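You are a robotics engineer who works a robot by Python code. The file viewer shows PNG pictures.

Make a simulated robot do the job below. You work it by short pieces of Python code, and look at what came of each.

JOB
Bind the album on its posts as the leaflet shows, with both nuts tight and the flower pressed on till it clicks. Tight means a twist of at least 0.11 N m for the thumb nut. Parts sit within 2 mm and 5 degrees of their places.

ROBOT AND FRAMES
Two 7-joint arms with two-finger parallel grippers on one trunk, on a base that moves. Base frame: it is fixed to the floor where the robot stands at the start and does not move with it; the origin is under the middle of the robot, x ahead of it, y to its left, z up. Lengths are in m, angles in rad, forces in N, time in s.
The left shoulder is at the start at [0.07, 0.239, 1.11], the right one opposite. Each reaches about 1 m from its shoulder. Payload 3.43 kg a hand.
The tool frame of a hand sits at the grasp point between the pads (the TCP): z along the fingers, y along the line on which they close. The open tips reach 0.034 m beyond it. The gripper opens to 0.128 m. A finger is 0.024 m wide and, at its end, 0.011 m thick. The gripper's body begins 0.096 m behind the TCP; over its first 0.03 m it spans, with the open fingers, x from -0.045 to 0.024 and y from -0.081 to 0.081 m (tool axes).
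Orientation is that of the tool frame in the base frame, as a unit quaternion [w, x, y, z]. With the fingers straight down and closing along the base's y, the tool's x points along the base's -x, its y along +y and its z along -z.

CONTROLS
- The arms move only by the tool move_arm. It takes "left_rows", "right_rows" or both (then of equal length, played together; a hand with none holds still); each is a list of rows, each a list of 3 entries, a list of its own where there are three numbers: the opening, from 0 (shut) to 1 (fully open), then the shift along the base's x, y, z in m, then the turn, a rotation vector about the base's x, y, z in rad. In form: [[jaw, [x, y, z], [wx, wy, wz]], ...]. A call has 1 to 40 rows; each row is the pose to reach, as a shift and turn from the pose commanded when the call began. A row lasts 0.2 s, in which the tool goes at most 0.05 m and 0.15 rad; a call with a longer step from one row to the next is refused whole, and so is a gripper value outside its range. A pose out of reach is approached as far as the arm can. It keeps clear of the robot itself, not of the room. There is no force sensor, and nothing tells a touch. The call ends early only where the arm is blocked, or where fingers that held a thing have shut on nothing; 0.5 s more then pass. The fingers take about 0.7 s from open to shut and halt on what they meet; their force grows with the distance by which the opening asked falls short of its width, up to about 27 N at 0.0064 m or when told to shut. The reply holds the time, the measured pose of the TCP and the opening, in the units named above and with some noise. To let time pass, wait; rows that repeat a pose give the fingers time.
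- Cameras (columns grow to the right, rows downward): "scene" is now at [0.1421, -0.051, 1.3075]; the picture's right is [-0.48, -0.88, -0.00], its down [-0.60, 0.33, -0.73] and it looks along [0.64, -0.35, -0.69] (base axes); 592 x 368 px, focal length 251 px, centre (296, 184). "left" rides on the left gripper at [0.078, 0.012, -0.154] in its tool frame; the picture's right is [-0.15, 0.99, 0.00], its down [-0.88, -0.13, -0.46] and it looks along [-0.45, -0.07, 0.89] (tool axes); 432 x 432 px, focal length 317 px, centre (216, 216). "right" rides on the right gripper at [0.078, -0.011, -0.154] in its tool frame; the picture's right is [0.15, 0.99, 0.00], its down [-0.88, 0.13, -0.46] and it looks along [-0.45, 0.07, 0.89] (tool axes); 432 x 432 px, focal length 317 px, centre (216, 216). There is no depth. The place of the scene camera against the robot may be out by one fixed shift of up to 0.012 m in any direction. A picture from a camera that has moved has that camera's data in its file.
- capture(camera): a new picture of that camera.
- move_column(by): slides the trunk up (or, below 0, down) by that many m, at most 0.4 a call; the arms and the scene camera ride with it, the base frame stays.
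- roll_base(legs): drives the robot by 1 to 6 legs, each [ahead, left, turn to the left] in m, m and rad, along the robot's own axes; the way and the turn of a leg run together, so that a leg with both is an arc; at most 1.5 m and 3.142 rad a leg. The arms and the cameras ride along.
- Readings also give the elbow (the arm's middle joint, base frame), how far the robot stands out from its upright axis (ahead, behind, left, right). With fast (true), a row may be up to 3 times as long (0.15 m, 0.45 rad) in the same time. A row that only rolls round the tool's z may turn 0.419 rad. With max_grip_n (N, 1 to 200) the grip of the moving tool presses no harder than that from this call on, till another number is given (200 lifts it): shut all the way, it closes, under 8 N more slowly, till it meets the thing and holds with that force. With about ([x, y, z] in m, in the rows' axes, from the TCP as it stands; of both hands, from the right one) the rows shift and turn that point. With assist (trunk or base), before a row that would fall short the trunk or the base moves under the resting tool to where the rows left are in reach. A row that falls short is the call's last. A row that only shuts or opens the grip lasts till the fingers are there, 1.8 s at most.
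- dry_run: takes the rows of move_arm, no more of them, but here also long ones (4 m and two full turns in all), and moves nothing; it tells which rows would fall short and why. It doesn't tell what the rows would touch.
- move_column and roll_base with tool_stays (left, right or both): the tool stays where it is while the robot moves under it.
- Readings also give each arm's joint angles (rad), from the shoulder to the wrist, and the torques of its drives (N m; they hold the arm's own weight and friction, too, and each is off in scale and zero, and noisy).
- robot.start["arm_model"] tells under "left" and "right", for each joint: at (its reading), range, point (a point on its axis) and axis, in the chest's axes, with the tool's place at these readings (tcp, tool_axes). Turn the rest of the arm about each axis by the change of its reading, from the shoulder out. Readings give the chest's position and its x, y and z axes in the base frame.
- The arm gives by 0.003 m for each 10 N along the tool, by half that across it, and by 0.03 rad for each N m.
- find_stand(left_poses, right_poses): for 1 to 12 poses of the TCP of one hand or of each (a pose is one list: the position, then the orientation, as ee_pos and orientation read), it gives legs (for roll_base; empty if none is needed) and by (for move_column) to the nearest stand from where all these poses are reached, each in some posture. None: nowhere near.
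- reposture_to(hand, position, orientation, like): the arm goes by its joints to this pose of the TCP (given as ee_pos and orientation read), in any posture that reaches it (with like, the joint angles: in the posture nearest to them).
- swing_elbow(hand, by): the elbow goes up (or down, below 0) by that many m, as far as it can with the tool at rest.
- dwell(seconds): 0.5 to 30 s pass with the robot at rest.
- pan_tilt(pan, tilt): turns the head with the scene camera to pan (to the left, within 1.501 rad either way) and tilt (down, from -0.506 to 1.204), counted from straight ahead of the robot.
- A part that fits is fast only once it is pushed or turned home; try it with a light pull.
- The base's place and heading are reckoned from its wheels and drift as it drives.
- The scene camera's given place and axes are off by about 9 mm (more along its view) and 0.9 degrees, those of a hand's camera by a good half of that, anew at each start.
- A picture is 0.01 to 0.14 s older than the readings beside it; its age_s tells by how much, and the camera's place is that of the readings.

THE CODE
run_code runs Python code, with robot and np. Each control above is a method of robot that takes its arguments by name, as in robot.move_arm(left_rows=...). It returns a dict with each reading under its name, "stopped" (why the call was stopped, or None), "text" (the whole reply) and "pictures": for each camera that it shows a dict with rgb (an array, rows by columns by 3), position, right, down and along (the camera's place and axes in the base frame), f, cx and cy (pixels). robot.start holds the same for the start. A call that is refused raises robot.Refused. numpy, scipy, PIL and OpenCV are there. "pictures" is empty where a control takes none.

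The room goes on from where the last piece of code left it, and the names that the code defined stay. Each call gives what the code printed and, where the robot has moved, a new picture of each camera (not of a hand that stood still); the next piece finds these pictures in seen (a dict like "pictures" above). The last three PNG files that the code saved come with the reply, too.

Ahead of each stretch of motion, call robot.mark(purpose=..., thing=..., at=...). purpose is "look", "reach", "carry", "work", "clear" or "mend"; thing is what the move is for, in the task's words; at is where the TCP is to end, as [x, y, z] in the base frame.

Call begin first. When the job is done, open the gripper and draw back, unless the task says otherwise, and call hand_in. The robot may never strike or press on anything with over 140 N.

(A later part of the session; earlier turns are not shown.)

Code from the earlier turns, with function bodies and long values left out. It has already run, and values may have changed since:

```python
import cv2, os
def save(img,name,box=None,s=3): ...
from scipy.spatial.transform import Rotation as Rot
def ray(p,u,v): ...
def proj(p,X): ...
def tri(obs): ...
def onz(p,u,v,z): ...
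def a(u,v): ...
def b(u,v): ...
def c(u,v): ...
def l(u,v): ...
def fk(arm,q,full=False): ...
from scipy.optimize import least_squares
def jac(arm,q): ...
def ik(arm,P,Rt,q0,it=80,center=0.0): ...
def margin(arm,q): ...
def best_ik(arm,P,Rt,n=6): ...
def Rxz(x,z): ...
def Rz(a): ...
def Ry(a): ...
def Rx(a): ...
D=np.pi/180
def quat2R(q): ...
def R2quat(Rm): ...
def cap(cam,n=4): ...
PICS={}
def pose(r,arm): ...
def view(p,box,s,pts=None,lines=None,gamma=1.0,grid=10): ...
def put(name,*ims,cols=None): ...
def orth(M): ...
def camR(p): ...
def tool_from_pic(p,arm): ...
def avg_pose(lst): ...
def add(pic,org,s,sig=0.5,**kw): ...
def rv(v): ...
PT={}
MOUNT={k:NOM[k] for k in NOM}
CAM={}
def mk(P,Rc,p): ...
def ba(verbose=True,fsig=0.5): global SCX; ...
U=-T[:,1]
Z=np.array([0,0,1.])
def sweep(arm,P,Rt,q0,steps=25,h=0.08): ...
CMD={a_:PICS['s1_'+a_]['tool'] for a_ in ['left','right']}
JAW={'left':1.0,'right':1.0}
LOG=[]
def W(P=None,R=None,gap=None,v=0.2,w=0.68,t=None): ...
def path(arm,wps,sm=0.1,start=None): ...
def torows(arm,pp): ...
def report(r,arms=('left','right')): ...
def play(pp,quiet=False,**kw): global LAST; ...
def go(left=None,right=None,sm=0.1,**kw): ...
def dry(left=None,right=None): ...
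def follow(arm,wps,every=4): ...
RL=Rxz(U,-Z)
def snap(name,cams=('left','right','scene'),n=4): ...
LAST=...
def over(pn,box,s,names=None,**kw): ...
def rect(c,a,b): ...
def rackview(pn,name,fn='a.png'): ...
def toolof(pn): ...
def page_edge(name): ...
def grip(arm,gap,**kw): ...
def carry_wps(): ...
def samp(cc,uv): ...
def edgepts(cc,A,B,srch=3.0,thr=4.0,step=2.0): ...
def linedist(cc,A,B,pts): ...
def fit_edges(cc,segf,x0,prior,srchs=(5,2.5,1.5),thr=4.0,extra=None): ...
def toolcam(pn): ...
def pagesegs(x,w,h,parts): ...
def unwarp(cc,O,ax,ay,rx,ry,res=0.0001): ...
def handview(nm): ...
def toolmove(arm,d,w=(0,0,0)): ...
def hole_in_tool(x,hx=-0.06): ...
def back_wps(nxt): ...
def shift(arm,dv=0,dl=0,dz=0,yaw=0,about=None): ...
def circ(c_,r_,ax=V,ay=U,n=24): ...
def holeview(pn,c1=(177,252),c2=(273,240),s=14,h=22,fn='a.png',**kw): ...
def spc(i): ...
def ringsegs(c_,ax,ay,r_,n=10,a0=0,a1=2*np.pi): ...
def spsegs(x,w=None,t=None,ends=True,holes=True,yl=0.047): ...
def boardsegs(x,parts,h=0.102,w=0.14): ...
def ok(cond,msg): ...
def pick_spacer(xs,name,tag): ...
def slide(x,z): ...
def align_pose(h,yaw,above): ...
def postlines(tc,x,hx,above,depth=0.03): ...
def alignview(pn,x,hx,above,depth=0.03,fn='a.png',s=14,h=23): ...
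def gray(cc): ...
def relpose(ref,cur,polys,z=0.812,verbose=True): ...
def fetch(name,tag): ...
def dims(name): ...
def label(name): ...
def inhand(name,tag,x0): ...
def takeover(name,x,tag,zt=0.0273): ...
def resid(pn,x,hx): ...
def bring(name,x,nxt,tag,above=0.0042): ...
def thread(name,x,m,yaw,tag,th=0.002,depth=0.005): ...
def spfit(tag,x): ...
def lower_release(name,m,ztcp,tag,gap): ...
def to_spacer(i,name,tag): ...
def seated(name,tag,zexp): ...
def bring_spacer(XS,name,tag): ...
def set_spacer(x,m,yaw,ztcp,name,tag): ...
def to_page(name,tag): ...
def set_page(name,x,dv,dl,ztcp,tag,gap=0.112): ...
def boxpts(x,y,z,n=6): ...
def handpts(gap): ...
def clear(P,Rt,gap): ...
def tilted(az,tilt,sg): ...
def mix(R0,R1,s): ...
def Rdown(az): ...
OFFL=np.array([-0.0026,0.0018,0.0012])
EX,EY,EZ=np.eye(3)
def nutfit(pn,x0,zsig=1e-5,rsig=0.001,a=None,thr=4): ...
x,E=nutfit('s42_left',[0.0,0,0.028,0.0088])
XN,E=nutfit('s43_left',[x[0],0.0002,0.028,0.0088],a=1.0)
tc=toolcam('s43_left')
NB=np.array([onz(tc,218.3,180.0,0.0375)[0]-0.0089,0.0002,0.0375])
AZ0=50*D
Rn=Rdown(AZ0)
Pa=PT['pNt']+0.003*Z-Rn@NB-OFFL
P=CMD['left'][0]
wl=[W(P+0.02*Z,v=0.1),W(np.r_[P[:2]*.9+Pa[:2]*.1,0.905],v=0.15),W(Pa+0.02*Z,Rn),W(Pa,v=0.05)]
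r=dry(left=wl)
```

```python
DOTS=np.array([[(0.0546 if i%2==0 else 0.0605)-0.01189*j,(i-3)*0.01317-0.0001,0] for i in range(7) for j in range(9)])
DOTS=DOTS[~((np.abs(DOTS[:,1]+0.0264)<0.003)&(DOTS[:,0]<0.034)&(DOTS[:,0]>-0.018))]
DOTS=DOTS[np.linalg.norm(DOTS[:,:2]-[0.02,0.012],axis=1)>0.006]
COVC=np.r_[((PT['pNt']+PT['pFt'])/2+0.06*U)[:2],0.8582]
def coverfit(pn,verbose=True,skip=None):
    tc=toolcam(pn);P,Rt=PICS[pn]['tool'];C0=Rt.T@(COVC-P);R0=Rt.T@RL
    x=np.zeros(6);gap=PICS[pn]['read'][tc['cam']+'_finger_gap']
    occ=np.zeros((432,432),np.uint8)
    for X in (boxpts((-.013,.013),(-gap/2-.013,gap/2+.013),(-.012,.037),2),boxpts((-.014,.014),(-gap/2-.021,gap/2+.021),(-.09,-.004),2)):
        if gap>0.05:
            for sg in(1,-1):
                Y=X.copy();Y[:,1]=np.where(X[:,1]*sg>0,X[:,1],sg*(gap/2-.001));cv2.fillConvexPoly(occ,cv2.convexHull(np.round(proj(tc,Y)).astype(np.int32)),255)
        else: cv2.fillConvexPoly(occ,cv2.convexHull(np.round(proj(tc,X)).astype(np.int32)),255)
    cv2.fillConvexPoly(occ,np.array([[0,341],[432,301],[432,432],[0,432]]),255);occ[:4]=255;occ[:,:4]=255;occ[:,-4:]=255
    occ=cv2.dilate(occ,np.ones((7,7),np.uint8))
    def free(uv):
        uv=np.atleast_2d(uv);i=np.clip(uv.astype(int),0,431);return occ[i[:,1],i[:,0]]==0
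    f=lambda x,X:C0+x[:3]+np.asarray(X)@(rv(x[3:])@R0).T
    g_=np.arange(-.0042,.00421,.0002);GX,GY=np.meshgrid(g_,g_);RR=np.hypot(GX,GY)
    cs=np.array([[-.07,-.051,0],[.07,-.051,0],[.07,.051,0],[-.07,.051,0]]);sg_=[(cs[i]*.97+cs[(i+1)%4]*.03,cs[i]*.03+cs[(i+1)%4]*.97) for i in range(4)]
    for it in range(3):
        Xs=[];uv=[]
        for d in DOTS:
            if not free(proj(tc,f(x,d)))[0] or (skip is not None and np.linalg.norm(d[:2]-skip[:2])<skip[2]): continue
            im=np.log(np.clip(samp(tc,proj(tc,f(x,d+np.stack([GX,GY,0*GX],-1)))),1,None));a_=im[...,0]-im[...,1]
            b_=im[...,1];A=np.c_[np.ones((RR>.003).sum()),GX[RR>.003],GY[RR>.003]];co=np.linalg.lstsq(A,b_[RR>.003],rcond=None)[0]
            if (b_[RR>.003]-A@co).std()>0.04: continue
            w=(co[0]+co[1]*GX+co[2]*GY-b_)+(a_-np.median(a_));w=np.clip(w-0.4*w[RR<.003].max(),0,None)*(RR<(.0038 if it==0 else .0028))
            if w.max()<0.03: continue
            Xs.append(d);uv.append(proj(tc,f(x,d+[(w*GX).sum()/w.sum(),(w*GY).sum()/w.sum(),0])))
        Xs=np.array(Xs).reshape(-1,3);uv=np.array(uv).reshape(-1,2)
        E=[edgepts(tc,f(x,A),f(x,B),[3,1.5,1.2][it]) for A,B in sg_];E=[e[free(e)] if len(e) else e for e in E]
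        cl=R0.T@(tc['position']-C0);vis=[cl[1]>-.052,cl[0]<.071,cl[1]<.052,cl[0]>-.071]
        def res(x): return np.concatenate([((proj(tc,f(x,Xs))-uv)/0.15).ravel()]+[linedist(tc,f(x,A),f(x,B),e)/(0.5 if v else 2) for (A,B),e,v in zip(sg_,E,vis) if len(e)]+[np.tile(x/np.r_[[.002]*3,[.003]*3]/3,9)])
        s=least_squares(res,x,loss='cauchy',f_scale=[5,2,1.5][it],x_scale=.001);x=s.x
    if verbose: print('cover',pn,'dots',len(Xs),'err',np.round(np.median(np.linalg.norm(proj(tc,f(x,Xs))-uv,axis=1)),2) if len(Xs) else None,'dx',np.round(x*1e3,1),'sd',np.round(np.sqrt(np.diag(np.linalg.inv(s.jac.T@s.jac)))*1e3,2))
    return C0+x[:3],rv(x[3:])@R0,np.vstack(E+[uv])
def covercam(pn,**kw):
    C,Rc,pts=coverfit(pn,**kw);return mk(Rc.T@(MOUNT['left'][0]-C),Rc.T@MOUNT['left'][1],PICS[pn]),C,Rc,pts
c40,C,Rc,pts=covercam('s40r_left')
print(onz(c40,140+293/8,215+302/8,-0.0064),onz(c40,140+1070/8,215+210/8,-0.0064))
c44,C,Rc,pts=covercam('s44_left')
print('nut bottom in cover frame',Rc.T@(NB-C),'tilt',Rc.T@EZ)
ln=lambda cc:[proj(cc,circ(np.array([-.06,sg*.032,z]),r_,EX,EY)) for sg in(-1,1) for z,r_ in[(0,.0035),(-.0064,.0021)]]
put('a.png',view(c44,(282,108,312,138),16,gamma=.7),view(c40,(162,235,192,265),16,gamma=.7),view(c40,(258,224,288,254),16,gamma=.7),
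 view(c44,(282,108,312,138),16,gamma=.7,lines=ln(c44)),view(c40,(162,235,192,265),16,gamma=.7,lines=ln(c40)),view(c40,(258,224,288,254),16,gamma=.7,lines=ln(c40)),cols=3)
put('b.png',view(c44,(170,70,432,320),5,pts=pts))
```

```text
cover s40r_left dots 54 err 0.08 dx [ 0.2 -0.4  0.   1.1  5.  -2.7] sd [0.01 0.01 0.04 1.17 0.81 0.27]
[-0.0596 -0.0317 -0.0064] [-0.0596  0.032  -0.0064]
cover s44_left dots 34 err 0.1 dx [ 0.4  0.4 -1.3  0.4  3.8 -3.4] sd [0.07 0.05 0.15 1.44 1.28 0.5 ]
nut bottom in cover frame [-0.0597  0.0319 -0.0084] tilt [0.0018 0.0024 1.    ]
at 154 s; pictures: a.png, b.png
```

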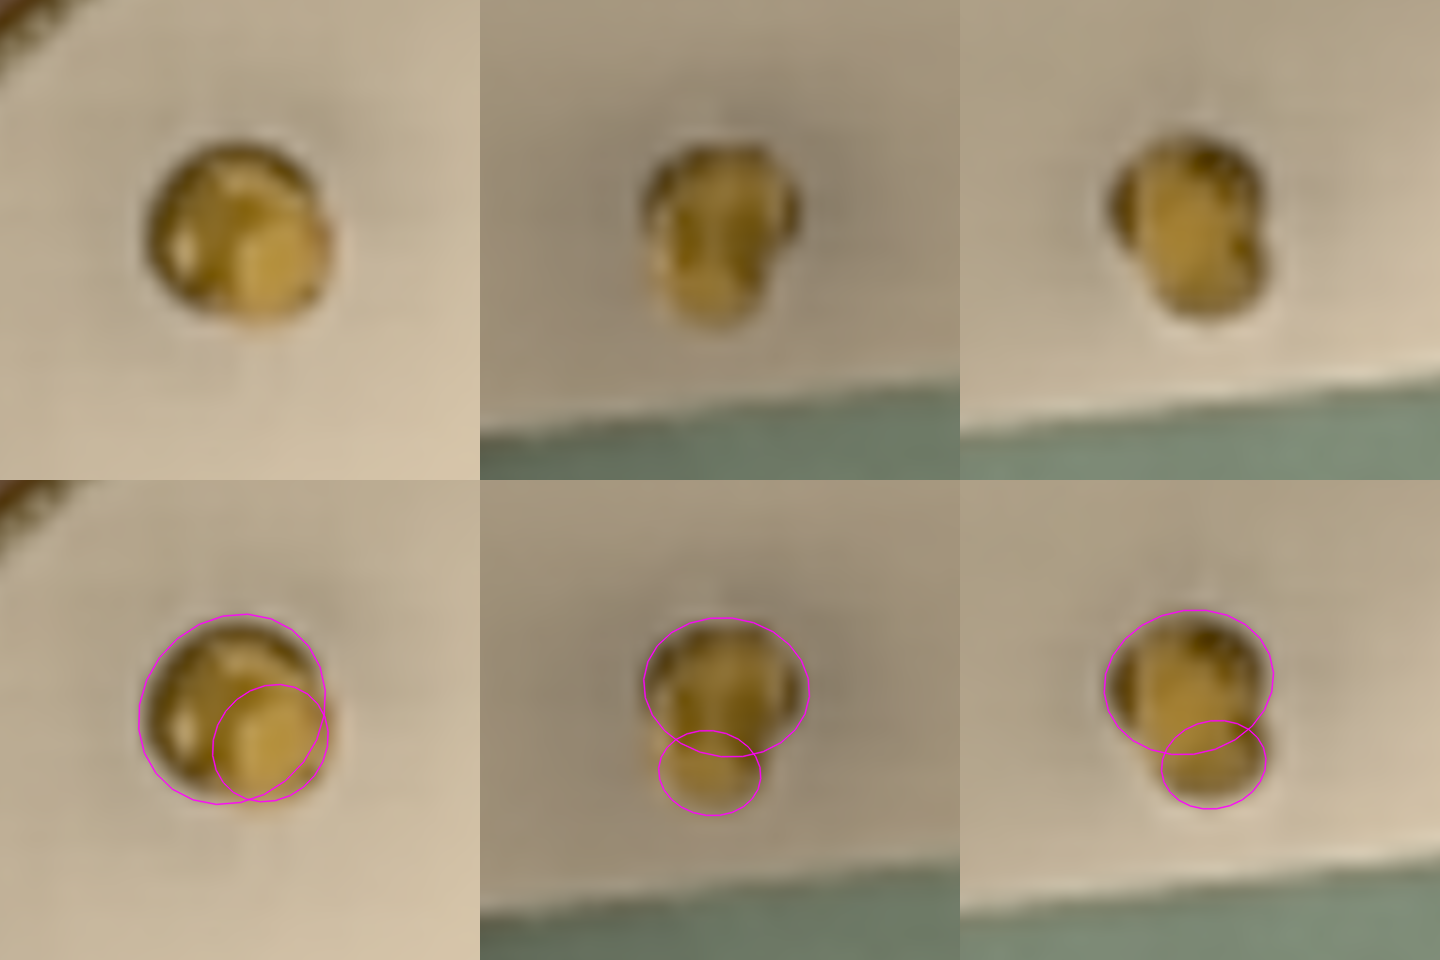

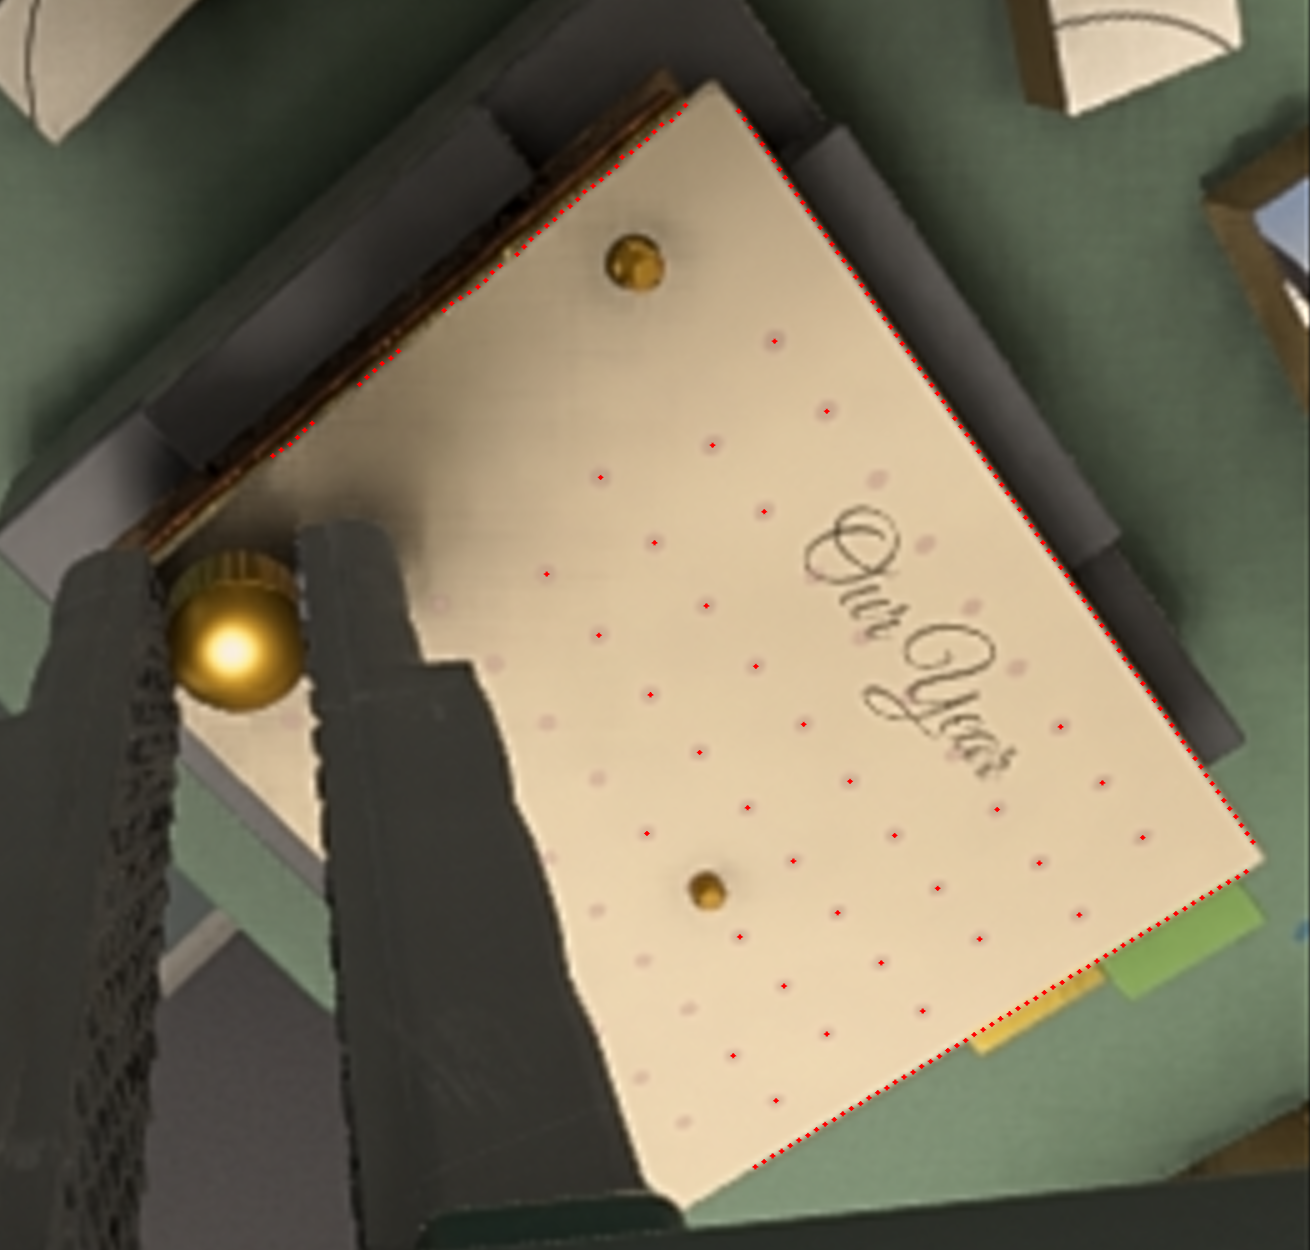

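```python
def nutrims(pn):
    tc=toolcam(pn);v=np.arange(170,225,.1);u=218.3+(v-180)*0.02
    pr=np.mean([samp(tc,np.c_[u+k,v]) for k in np.arange(-3,3.1,.5)],0);return v,pr
def status(tag,nb=None,fit=True):
    snap(tag,('left',));pn=tag+'_left';C,Rc,pts=coverfit(pn);nb=NB if nb is None else nb
    b_=Rc.T@(nb-C);cm=RL.T@(CMD['left'][0]+CMD['left'][1]@nb-COVC)
    print('grip point in cover frame',np.round(b_*1e3,2),'minus cmd',np.round((b_-cm)*1e3,2),'tilt',np.round((Rc.T@EZ)[:2]*1e3,1),'yaw vs cmd',round(Rot.from_matrix(RL@Rc.T@CMD['left'][1].T).as_rotvec()[2]*1e3,1),'gap',LAST['left_finger_gap'],'tau',LAST['left_joint torques'])
    if fit: nutfit(pn,[nb[0],0.0002,0.028,0.0089],a=1.0)
    return b_
status('s44')
go(left=[W(*shift('left',dz=-0.0042),v=0.008)],quiet=True)
status('s45')
def nutview(*tags,fn='a.png'): put(fn,*[view(CAM[t+'_left'],(190,165,250,230),9,gamma=.55) for t in tags],cols=min(3,len(tags)))
nutview('s43','s44','s45')
```

```text
cover s44_left dots 34 err 0.09 dx [ 0.4  0.4 -1.3  0.6  3.8 -3.3] sd [0.07 0.05 0.15 1.42 1.27 0.49]
grip point in cover frame [-59.72  31.88  -8.4 ] minus cmd [-1.32  2.72 -0.07] tilt [1.9 2.3] yaw vs cmd -0.7 gap 0.0169 tau [24.63, 0.53, 4.33, -0.03, 0.38, -0.61, 0.04]
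nut [-0.7   0.09 28.    8.97] [0.05 0.06 0.01 0.04]
cover s45_left dots 34 err 0.11 dx [ 0.4  1.2 -0.4  0.2  3.1 -3.2] sd [0.07 0.05 0.14 1.44 1.24 0.49]
grip point in cover frame [-59.65  32.02  -4.68] minus cmd [-1.25  2.87 -0.55] tilt [1.2 1.1] yaw vs cmd -0.7 gap 0.0169 tau [23.41, 0.6, 4.09, -0.51, 0.29, -0.61, -0.04]
nut [-0.71  0.11 28.    8.96] [0.05 0.06 0.01 0.04]
at 155 s; pictures: scene, left, a.png
```

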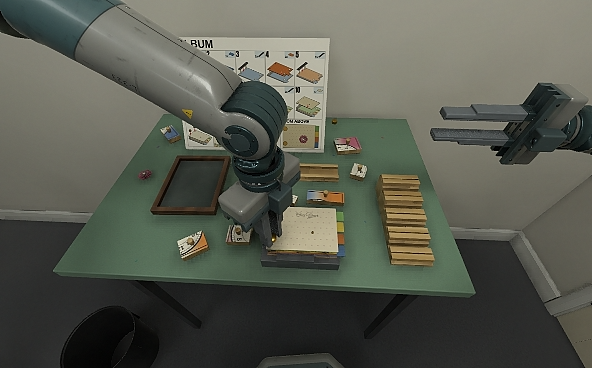

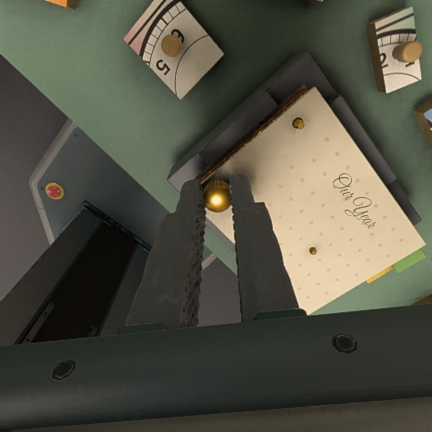

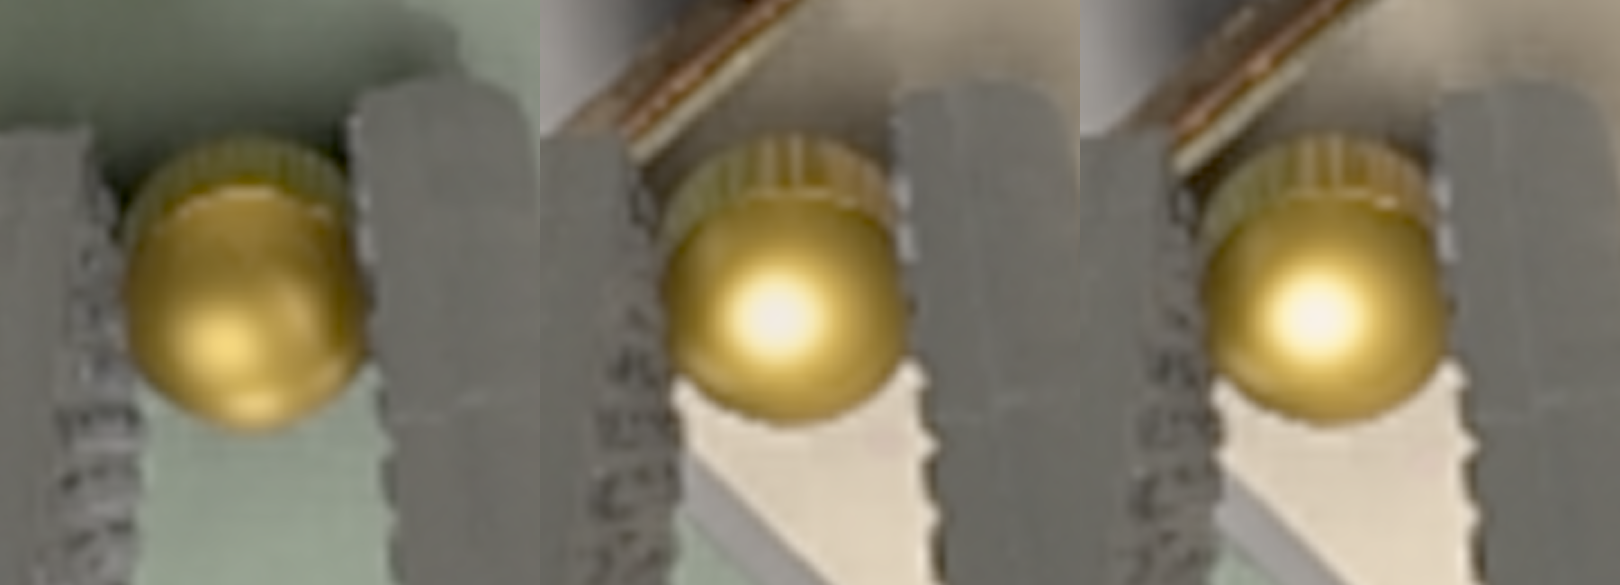

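```python
def spin(ang,dz=0,nb=None,gap=None,step=0.33,dxy=(0,0),pre=0,**kw):
    nb=NB if nb is None else nb;P,Rt=CMD['left'];c_=P+Rt@nb;n=int(np.ceil(abs(ang)/step))+1
    w=np.ones(n);w[0]=w[-1]=0.5;s=np.cumsum(w)/w.sum();j=JAW['left'] if gap is None else gap/0.128
    pp=[]
    for si in s:
        R2=Rz(-ang*si)@Rt;pp.append((c_+np.r_[dxy,dz]*si+pre*Z-R2@nb,R2,j))
    rows=torows('left',pp)
    for r_,si in zip(rows,s): r_[2]=[0.,0.,float(-ang*si)]
    global LAST
    r=robot.move_arm(left_rows=rows,**kw);LAST=r;CMD['left']=(pp[-1][0],pp[-1][1]);JAW['left']=j
    LOG.append(({k:v for k,v in r.items() if k!='pictures'},dict(CMD)))
    if r['stopped']: print(r['text']);raise RuntimeError('stopped')
    print('t',r['time'],'q',r['left_joint angles'])
    return r
robot.mark(purpose='work',thing='first thumb nut',at=(CMD['left'][0]-0.0045*Z).tolist())
try:
    spin(2.7,-0.0006,pre=-0.0004,max_grip_n=11)
    status('s46');nutview('s44','s45','s46')
except robot.Refused as ex: print('refused',ex)
```

```text
t 157.8 q [1.908, 0.335, -1.834, 2.306, -1.429, 1.257, 0.077]
cover s46_left dots 49 err 0.07 dx [-0.5 -0.  -0.5 -3.3  2.1  1.7] sd [0.01 0.02 0.07 1.3  1.06 0.36]
grip point in cover frame [-59.67  32.15  -3.72] minus cmd [-1.27  3.   -0.58] tilt [-6.9 -3.5] yaw vs cmd 5.0 gap 0.0169 tau [25.11, -0.23, 5.57, -0.38, 0.45, -0.54, -0.05]
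nut [-0.89 -0.03 28.    8.84] [0.05 0.07 0.01 0.04]
at 158 s; pictures: scene, left, a.png
```

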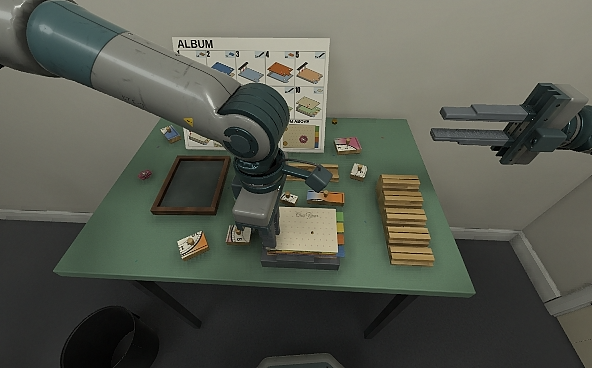

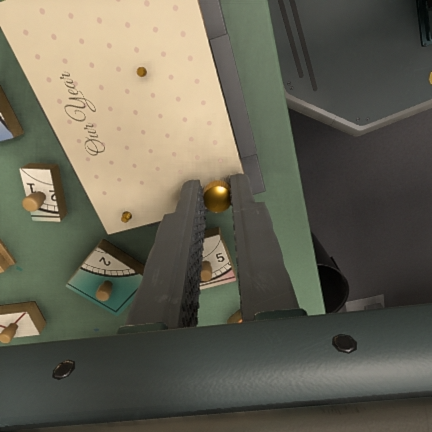

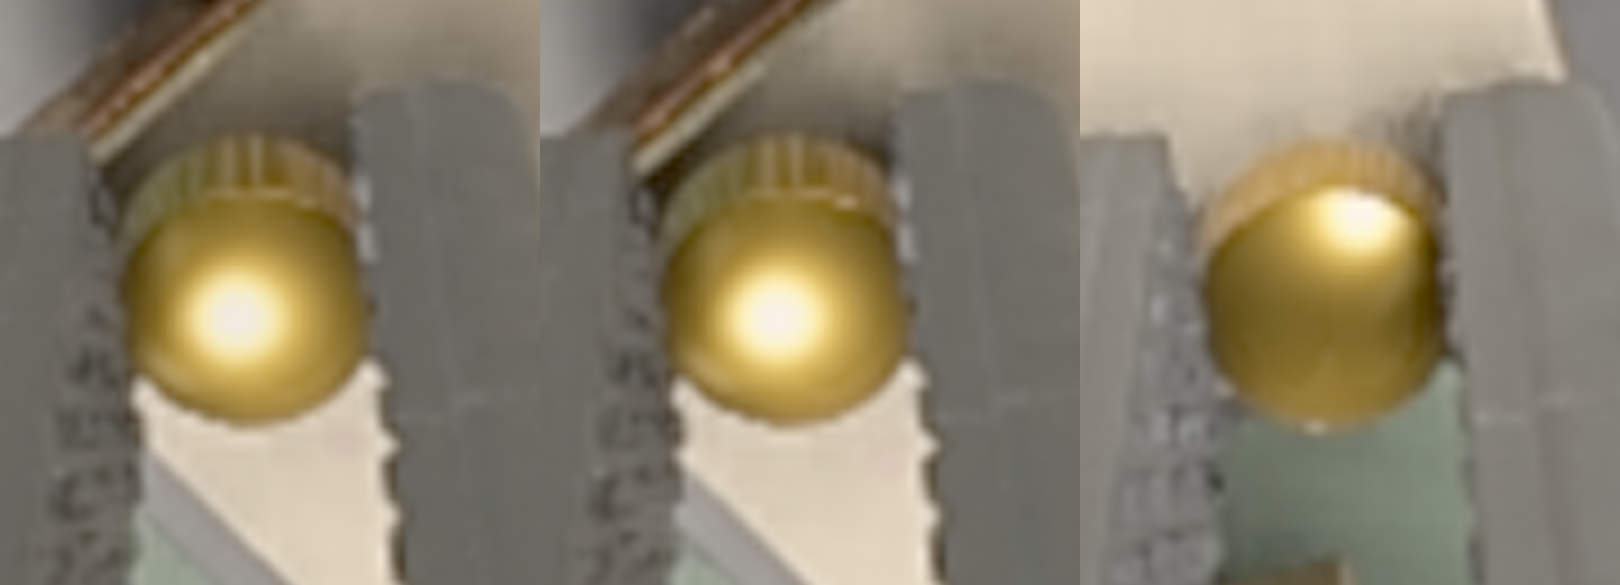

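```python
spin(2.75,-0.001)
status('s47');nutview('s45','s46','s47')
```

```text
t 160.3 q [1.792, 0.365, -1.714, 2.311, -1.464, 1.388, -2.658]
cover s47_left dots 3 err 0.17 dx [-0.5 -0.7 -2.2  0.8 -1.5 -0.8] sd [0.46 0.22 0.73 2.95 2.82 1.95]
grip point in cover frame [-59.5   31.47  -1.52] minus cmd [-1.1   2.32  0.61] tilt [-2.1 -2.4] yaw vs cmd 2.9 gap 0.0169 tau [23.66, 0.93, 4.38, 0.56, 0.5, -0.44, -0.05]
nut [-0.8   0.19 28.    8.87] [0.04 0.07 0.01 0.03]
at 160 s; pictures: scene, left, a.png
```

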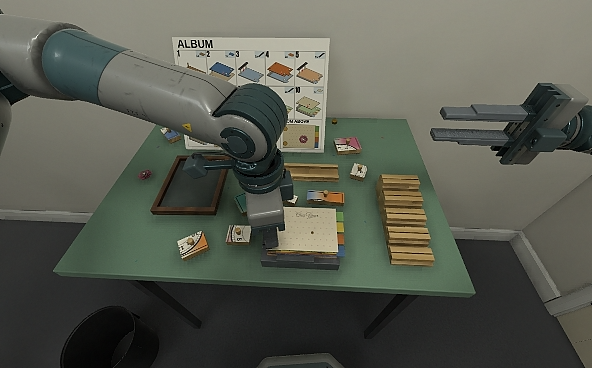

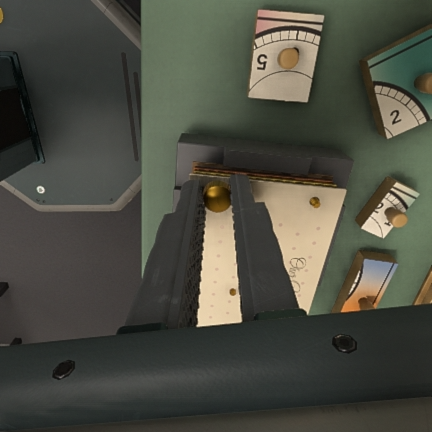

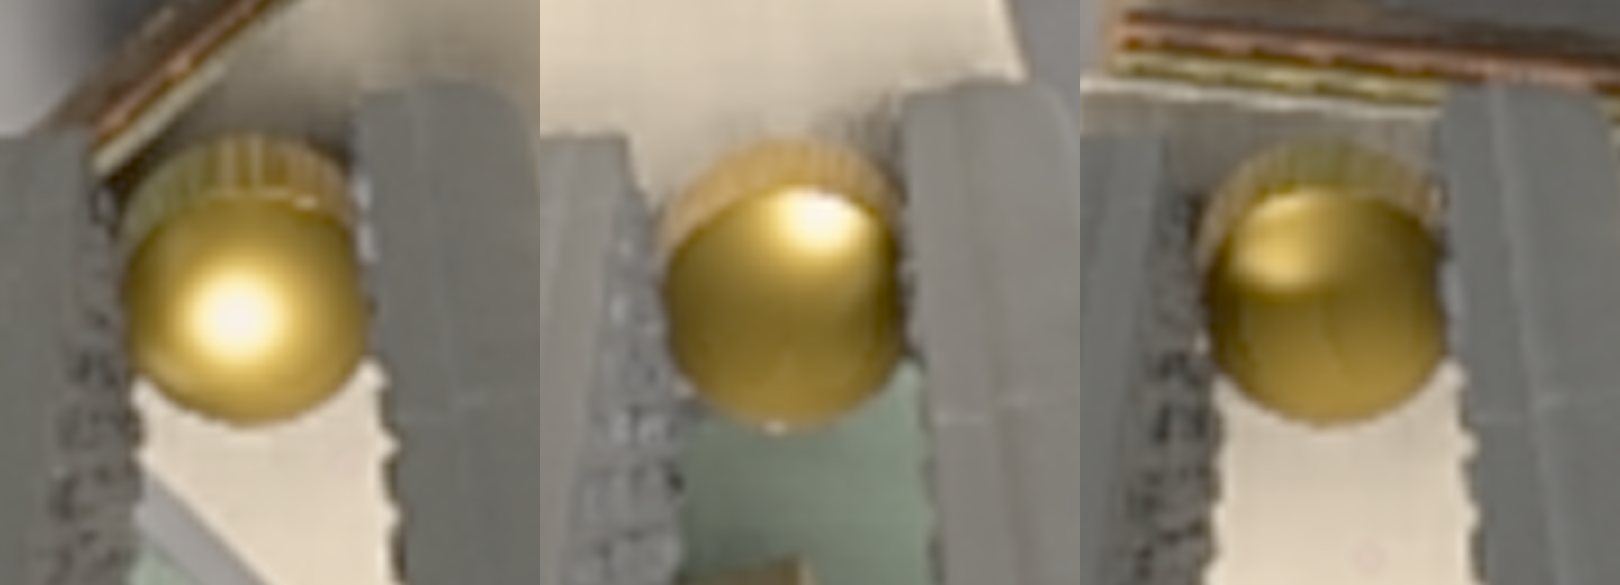

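```python
print(LAST['left_ee_pos'],PICS['s47_left']['tool'][0],CMD['left'][0])
grip('left',0.028,quiet=True)
spin(-5.45,0,step=0.4)
snap('s48',('left',))
def freenut(pn,post,z0=-0.011):
    cc,C,Rc,pts=covercam(pn)
    x,sdv,info,E=fit_edges(cc,lambda x:ringsegs(x[:3],EX,EY,x[3],24),np.r_[post,z0,0.0088],[.00005,.00005,.003,.001],srchs=(4,2,1.5))
    print('nut rim in cover frame',np.round(x*1e3,2),'in tool',np.round((C+Rc@x[:3])*1e3,2),'grip point',np.round(Rc.T@(NB-C)*1e3,2))
    x2,_=nutfit(pn,np.r_[C+Rc@x[:3],0.0088])
    c_=proj(cc,x[:3]).astype(int);bx=(c_[0]-28,c_[1]-32,c_[0]+28,c_[1]+24)
    put('a.png',view(cc,bx,12,gamma=.6),view(cc,bx,12,gamma=.6,pts=np.vstack(E),lines=[proj(cc,circ(np.r_[post,z],0.0089,EX,EY)) for z in(0,x[2])]))
    return x,x2,C,Rc
PNEAR=np.array([-0.0596,0.032]);PFAR=np.array([-0.0596,-0.0317])
x,x2,C,Rc=freenut('s48_left',PNEAR)
```

```text
[0.394, -0.2796, 0.8995] [ 0.394  -0.28    0.8993] [ 0.397  -0.2808  0.8978]
t 165.1 q [2.059, 0.293, -1.997, 2.307, -1.375, 1.068, 2.735]
cover s48_left dots 27 err 0.09 dx [ 0.4 -0.2 -1.   1.7  4.9 -4.1] sd [0.08 0.06 0.17 1.69 1.5  0.52]
nut rim in cover frame [-59.67  32.07 -10.49   9.06] in tool [-1.36 -0.02 29.16] grip point [-60.08  31.52  -2.15]
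nut [-1.34 -0.1  29.16  9.05] [0.05 0.04 0.01 0.04]
at 165 s; pictures: scene, left, a.png
```

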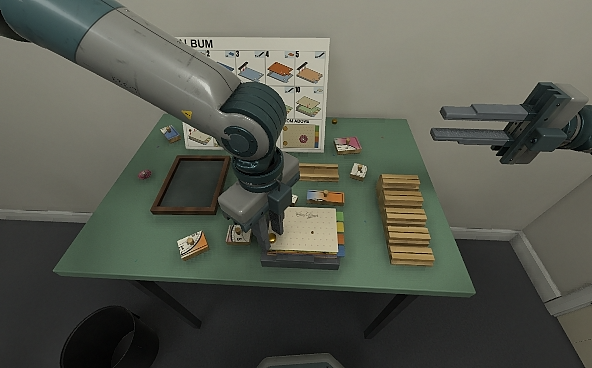

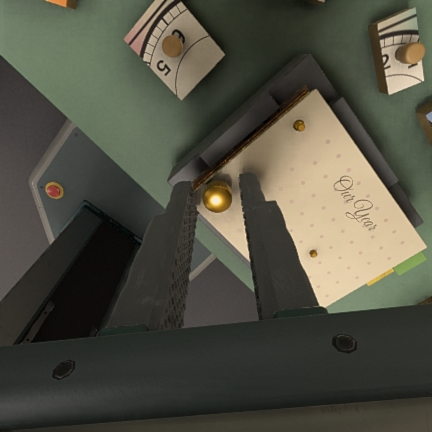

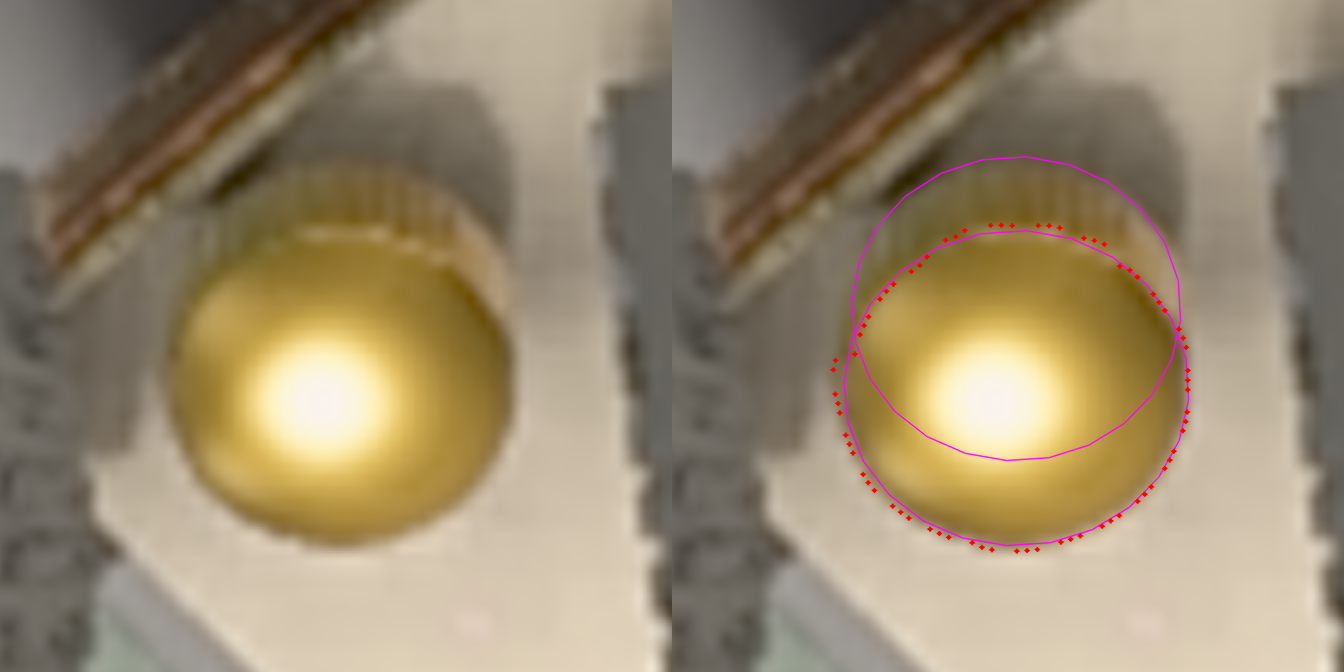

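```python
NB2=np.array([-0.001,0.0001,0.0375])
grip('left',0.0,max_grip_n=11,quiet=True)
status('s49')
spin(2.7,-0.001,nb=NB2)
status('s50')
def heldnut(pn,post):
    cc,C,Rc,pts=covercam(pn,verbose=False);ax,ay=Rc.T@EX,Rc.T@EY
    x,sdv,info,E=fit_edges(cc,lambda x:ringsegs(x[:3],ax,ay,x[3],10,-1,1)+ringsegs(x[:3],ax,ay,x[3],10,np.pi-1,np.pi+1),np.r_[post,-0.011,0.0089],[.00001,.00001,.003,.001],srchs=(4,2,1.5))
    print(pn,'rim height',round(-x[2]*1e3,2),'r',round(x[3]*1e3,2));return x
for t in ['s44','s45','s46','s47','s48','s49','s50']: heldnut(t+'_left',PNEAR)
nutview('s46','s49','s50')
```

```text
cover s49_left dots 34 err 0.1 dx [-0.6 -0.1 -1.4  3.8  5.8 -3.2] sd [0.07 0.05 0.14 1.44 1.25 0.47]
grip point in cover frame [-60.37  31.55  -1.53] minus cmd [-1.97  2.39  0.61] tilt [2.7 5. ] yaw vs cmd 1.0 gap 0.0174 tau [24.86, 1.4, 5.0, -0.77, 0.34, -0.68, -0.06]
nut [-1.28  0.14 28.    9.03] [0.05 0.07 0.01 0.04]
t 168.6 q [1.899, 0.337, -1.831, 2.302, -1.433, 1.262, 0.072]
cover s50_left dots 49 err 0.07 dx [-1.1 -0.8 -0.9 -3.3 -0.2  4.6] sd [0.01 0.02 0.07 1.28 1.04 0.36]
grip point in cover frame [-59.4   32.22  -2.07] minus cmd [-1.56  2.64 -0.93] tilt [-6.8 -1. ] yaw vs cmd 5.4 gap 0.0174 tau [25.05, 0.53, 5.97, 0.05, 0.33, -0.6, -0.05]
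nut [-1.39 -0.03 28.    8.85] [0.04 0.07 0.01 0.04]
s44_left rim height 13.52 r 10.74
s45_left rim height 10.17 r 10.73
s46_left rim height 13.71 r 8.81
s47_left rim height 12.0 r 8.83
s48_left rim height 10.44 r 9.03
s49_left rim height 10.39 r 9.04
s50_left rim height 12.55 r 8.8
at 169 s; pictures: scene, left, a.png
```

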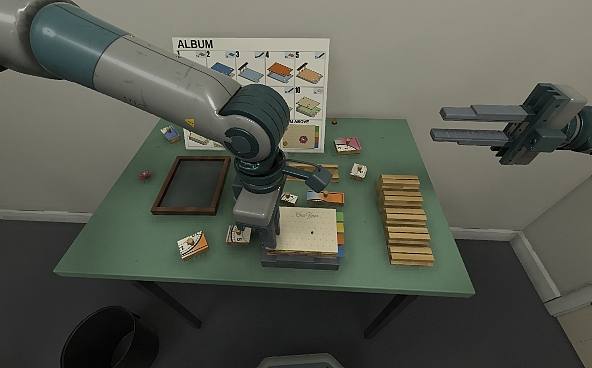

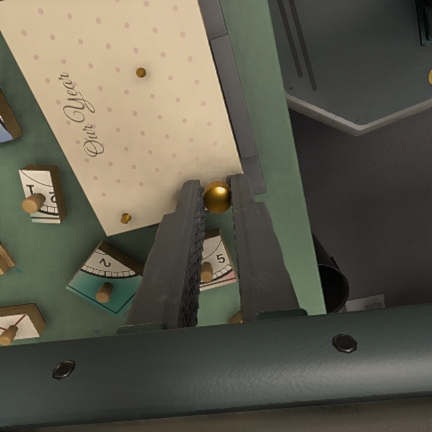

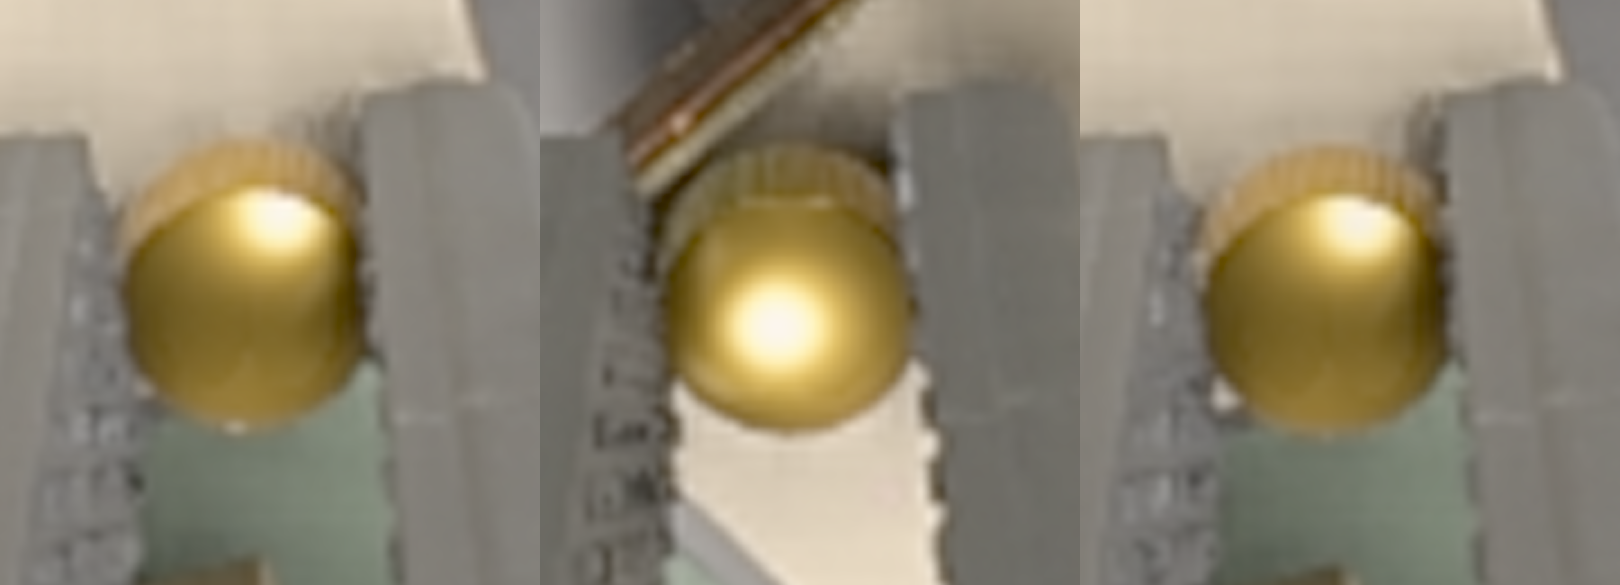

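```python
spin(2.75,-0.0004,nb=NB2)
status('s51');heldnut('s51_left',PNEAR)
nutview('s47','s50','s51')
```

```text
t 171.1 q [1.794, 0.361, -1.721, 2.306, -1.457, 1.386, -2.663]
cover s51_left dots 3 err 0.2 dx [-0.   0.3 -2.6  0.4 -0.9  0.9] sd [0.48 0.22 0.75 2.93 2.79 1.98]
grip point in cover frame [-60.55  31.75  -0.61] minus cmd [-2.02  2.33  0.12] tilt [-6.4  5.1] yaw vs cmd 3.7 gap 0.0172 tau [24.37, -0.79, 5.69, 0.3, 0.02, -1.29, -0.04]
nut [-1.94  0.13 28.    8.87] [0.04 0.06 0.01 0.03]
s51_left rim height 11.27 r 8.74
at 171 s; pictures: scene, left, a.png
```

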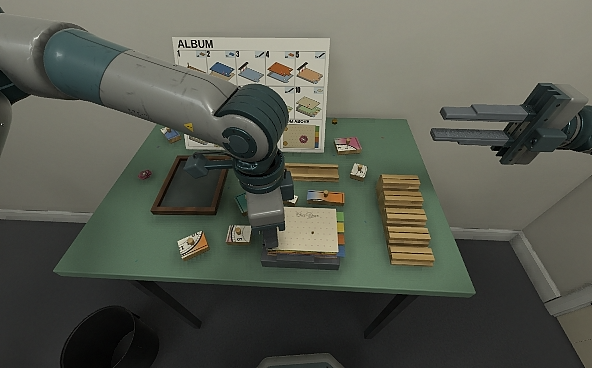

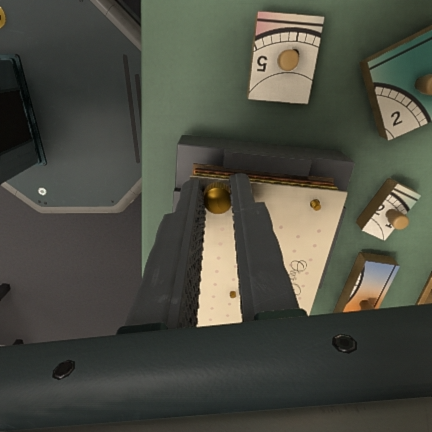

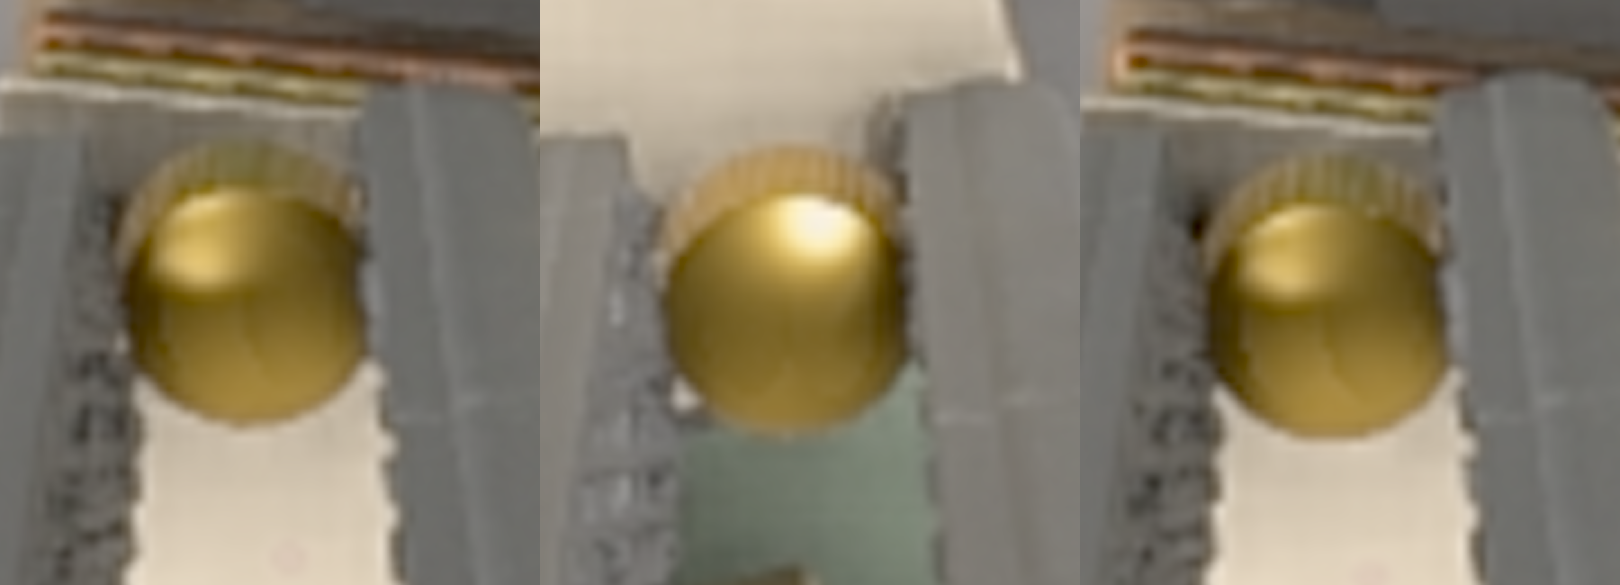

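```python
grip('left',0.028,quiet=True);snap('s52',('left','right','scene'),n=6)
spin(-2.75,0,step=0.4,nb=NB2);snap('s53',('left','right','scene'),n=6)
spin(-2.7,0,step=0.4,nb=NB2);snap('s54',('left','right','scene'),n=6)
def nut3d(tags,post,fn='a.png',held=False):
    cs=[covercam(t+'_left')[0] for t in tags];obs=[]
    for t,cc in zip(tags,cs):
        x2,_=nutfit(t+'_left',[-0.001,0,0.028,0.0089],a=1.0 if held else None);obs.append((cc,*proj(toolcam(t+'_left'),x2[:3])))
    X,e=tri(obs);print('rim centre',np.round(X*1e3,2),e);ims=[]
    for k in(0,1):
      for cc in cs:
        c_=proj(cc,X).astype(int);bx=(c_[0]-24,c_[1]-30,c_[0]+24,c_[1]+18)
        ims.append(view(cc,bx,12,gamma=.6,lines=[proj(cc,circ(np.r_[X[:2],z],0.009,EX,EY)) for z in(0,X[2])]+[proj(cc,rect(np.zeros(3),.07*EX,.051*EY))] if k else None))
    put(fn,*ims,cols=len(cs));return X
X=nut3d(['s52','s53','s54'],PNEAR)
put('b.png',*[view(CAM[t+'_scene'],(255,222,295,258),15,gamma=.6) for t in ['s52','s53','s54']],*[view(CAM[t+'_right'],(298,187,338,223),15,gamma=1.2) for t in ['s52','s53','s54']],cols=3)
```

```text
t 174.2 q [1.899, 0.337, -1.831, 2.302, -1.428, 1.26, 0.072]
t 176.3 q [2.049, 0.295, -1.993, 2.304, -1.381, 1.073, 2.731]
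cover s52_left dots 2 err 0.22 dx [ 0.7 -0.9 -2.4  0.1 -1.2 -0.2] sd [0.55 0.27 0.89 2.95 2.88 2.35]
cover s53_left dots 49 err 0.07 dx [ 0.  -0.1 -0.9 -4.3  1.5 -1.3] sd [0.01 0.02 0.07 1.29 1.06 0.37]
cover s54_left dots 28 err 0.12 dx [ 0.3  1.  -1.3  2.7  4.3 -1.6] sd [0.08 0.06 0.16 1.69 1.46 0.54]
nut [-1.14  0.18 28.    8.92] [0.04 0.04 0.01 0.03]
nut [-1.26 -0.18 28.    8.8 ] [0.05 0.05 0.01 0.04]
nut [-1.43 -0.31 28.    8.97] [0.06 0.06 0.01 0.04]
rim centre [-60.02  31.63 -11.54] [array([-0.3, -0.4]), array([-0.4,  0.1]), array([0.2, 0.3])]
at 176 s; pictures: scene, left, a.png, b.png
```

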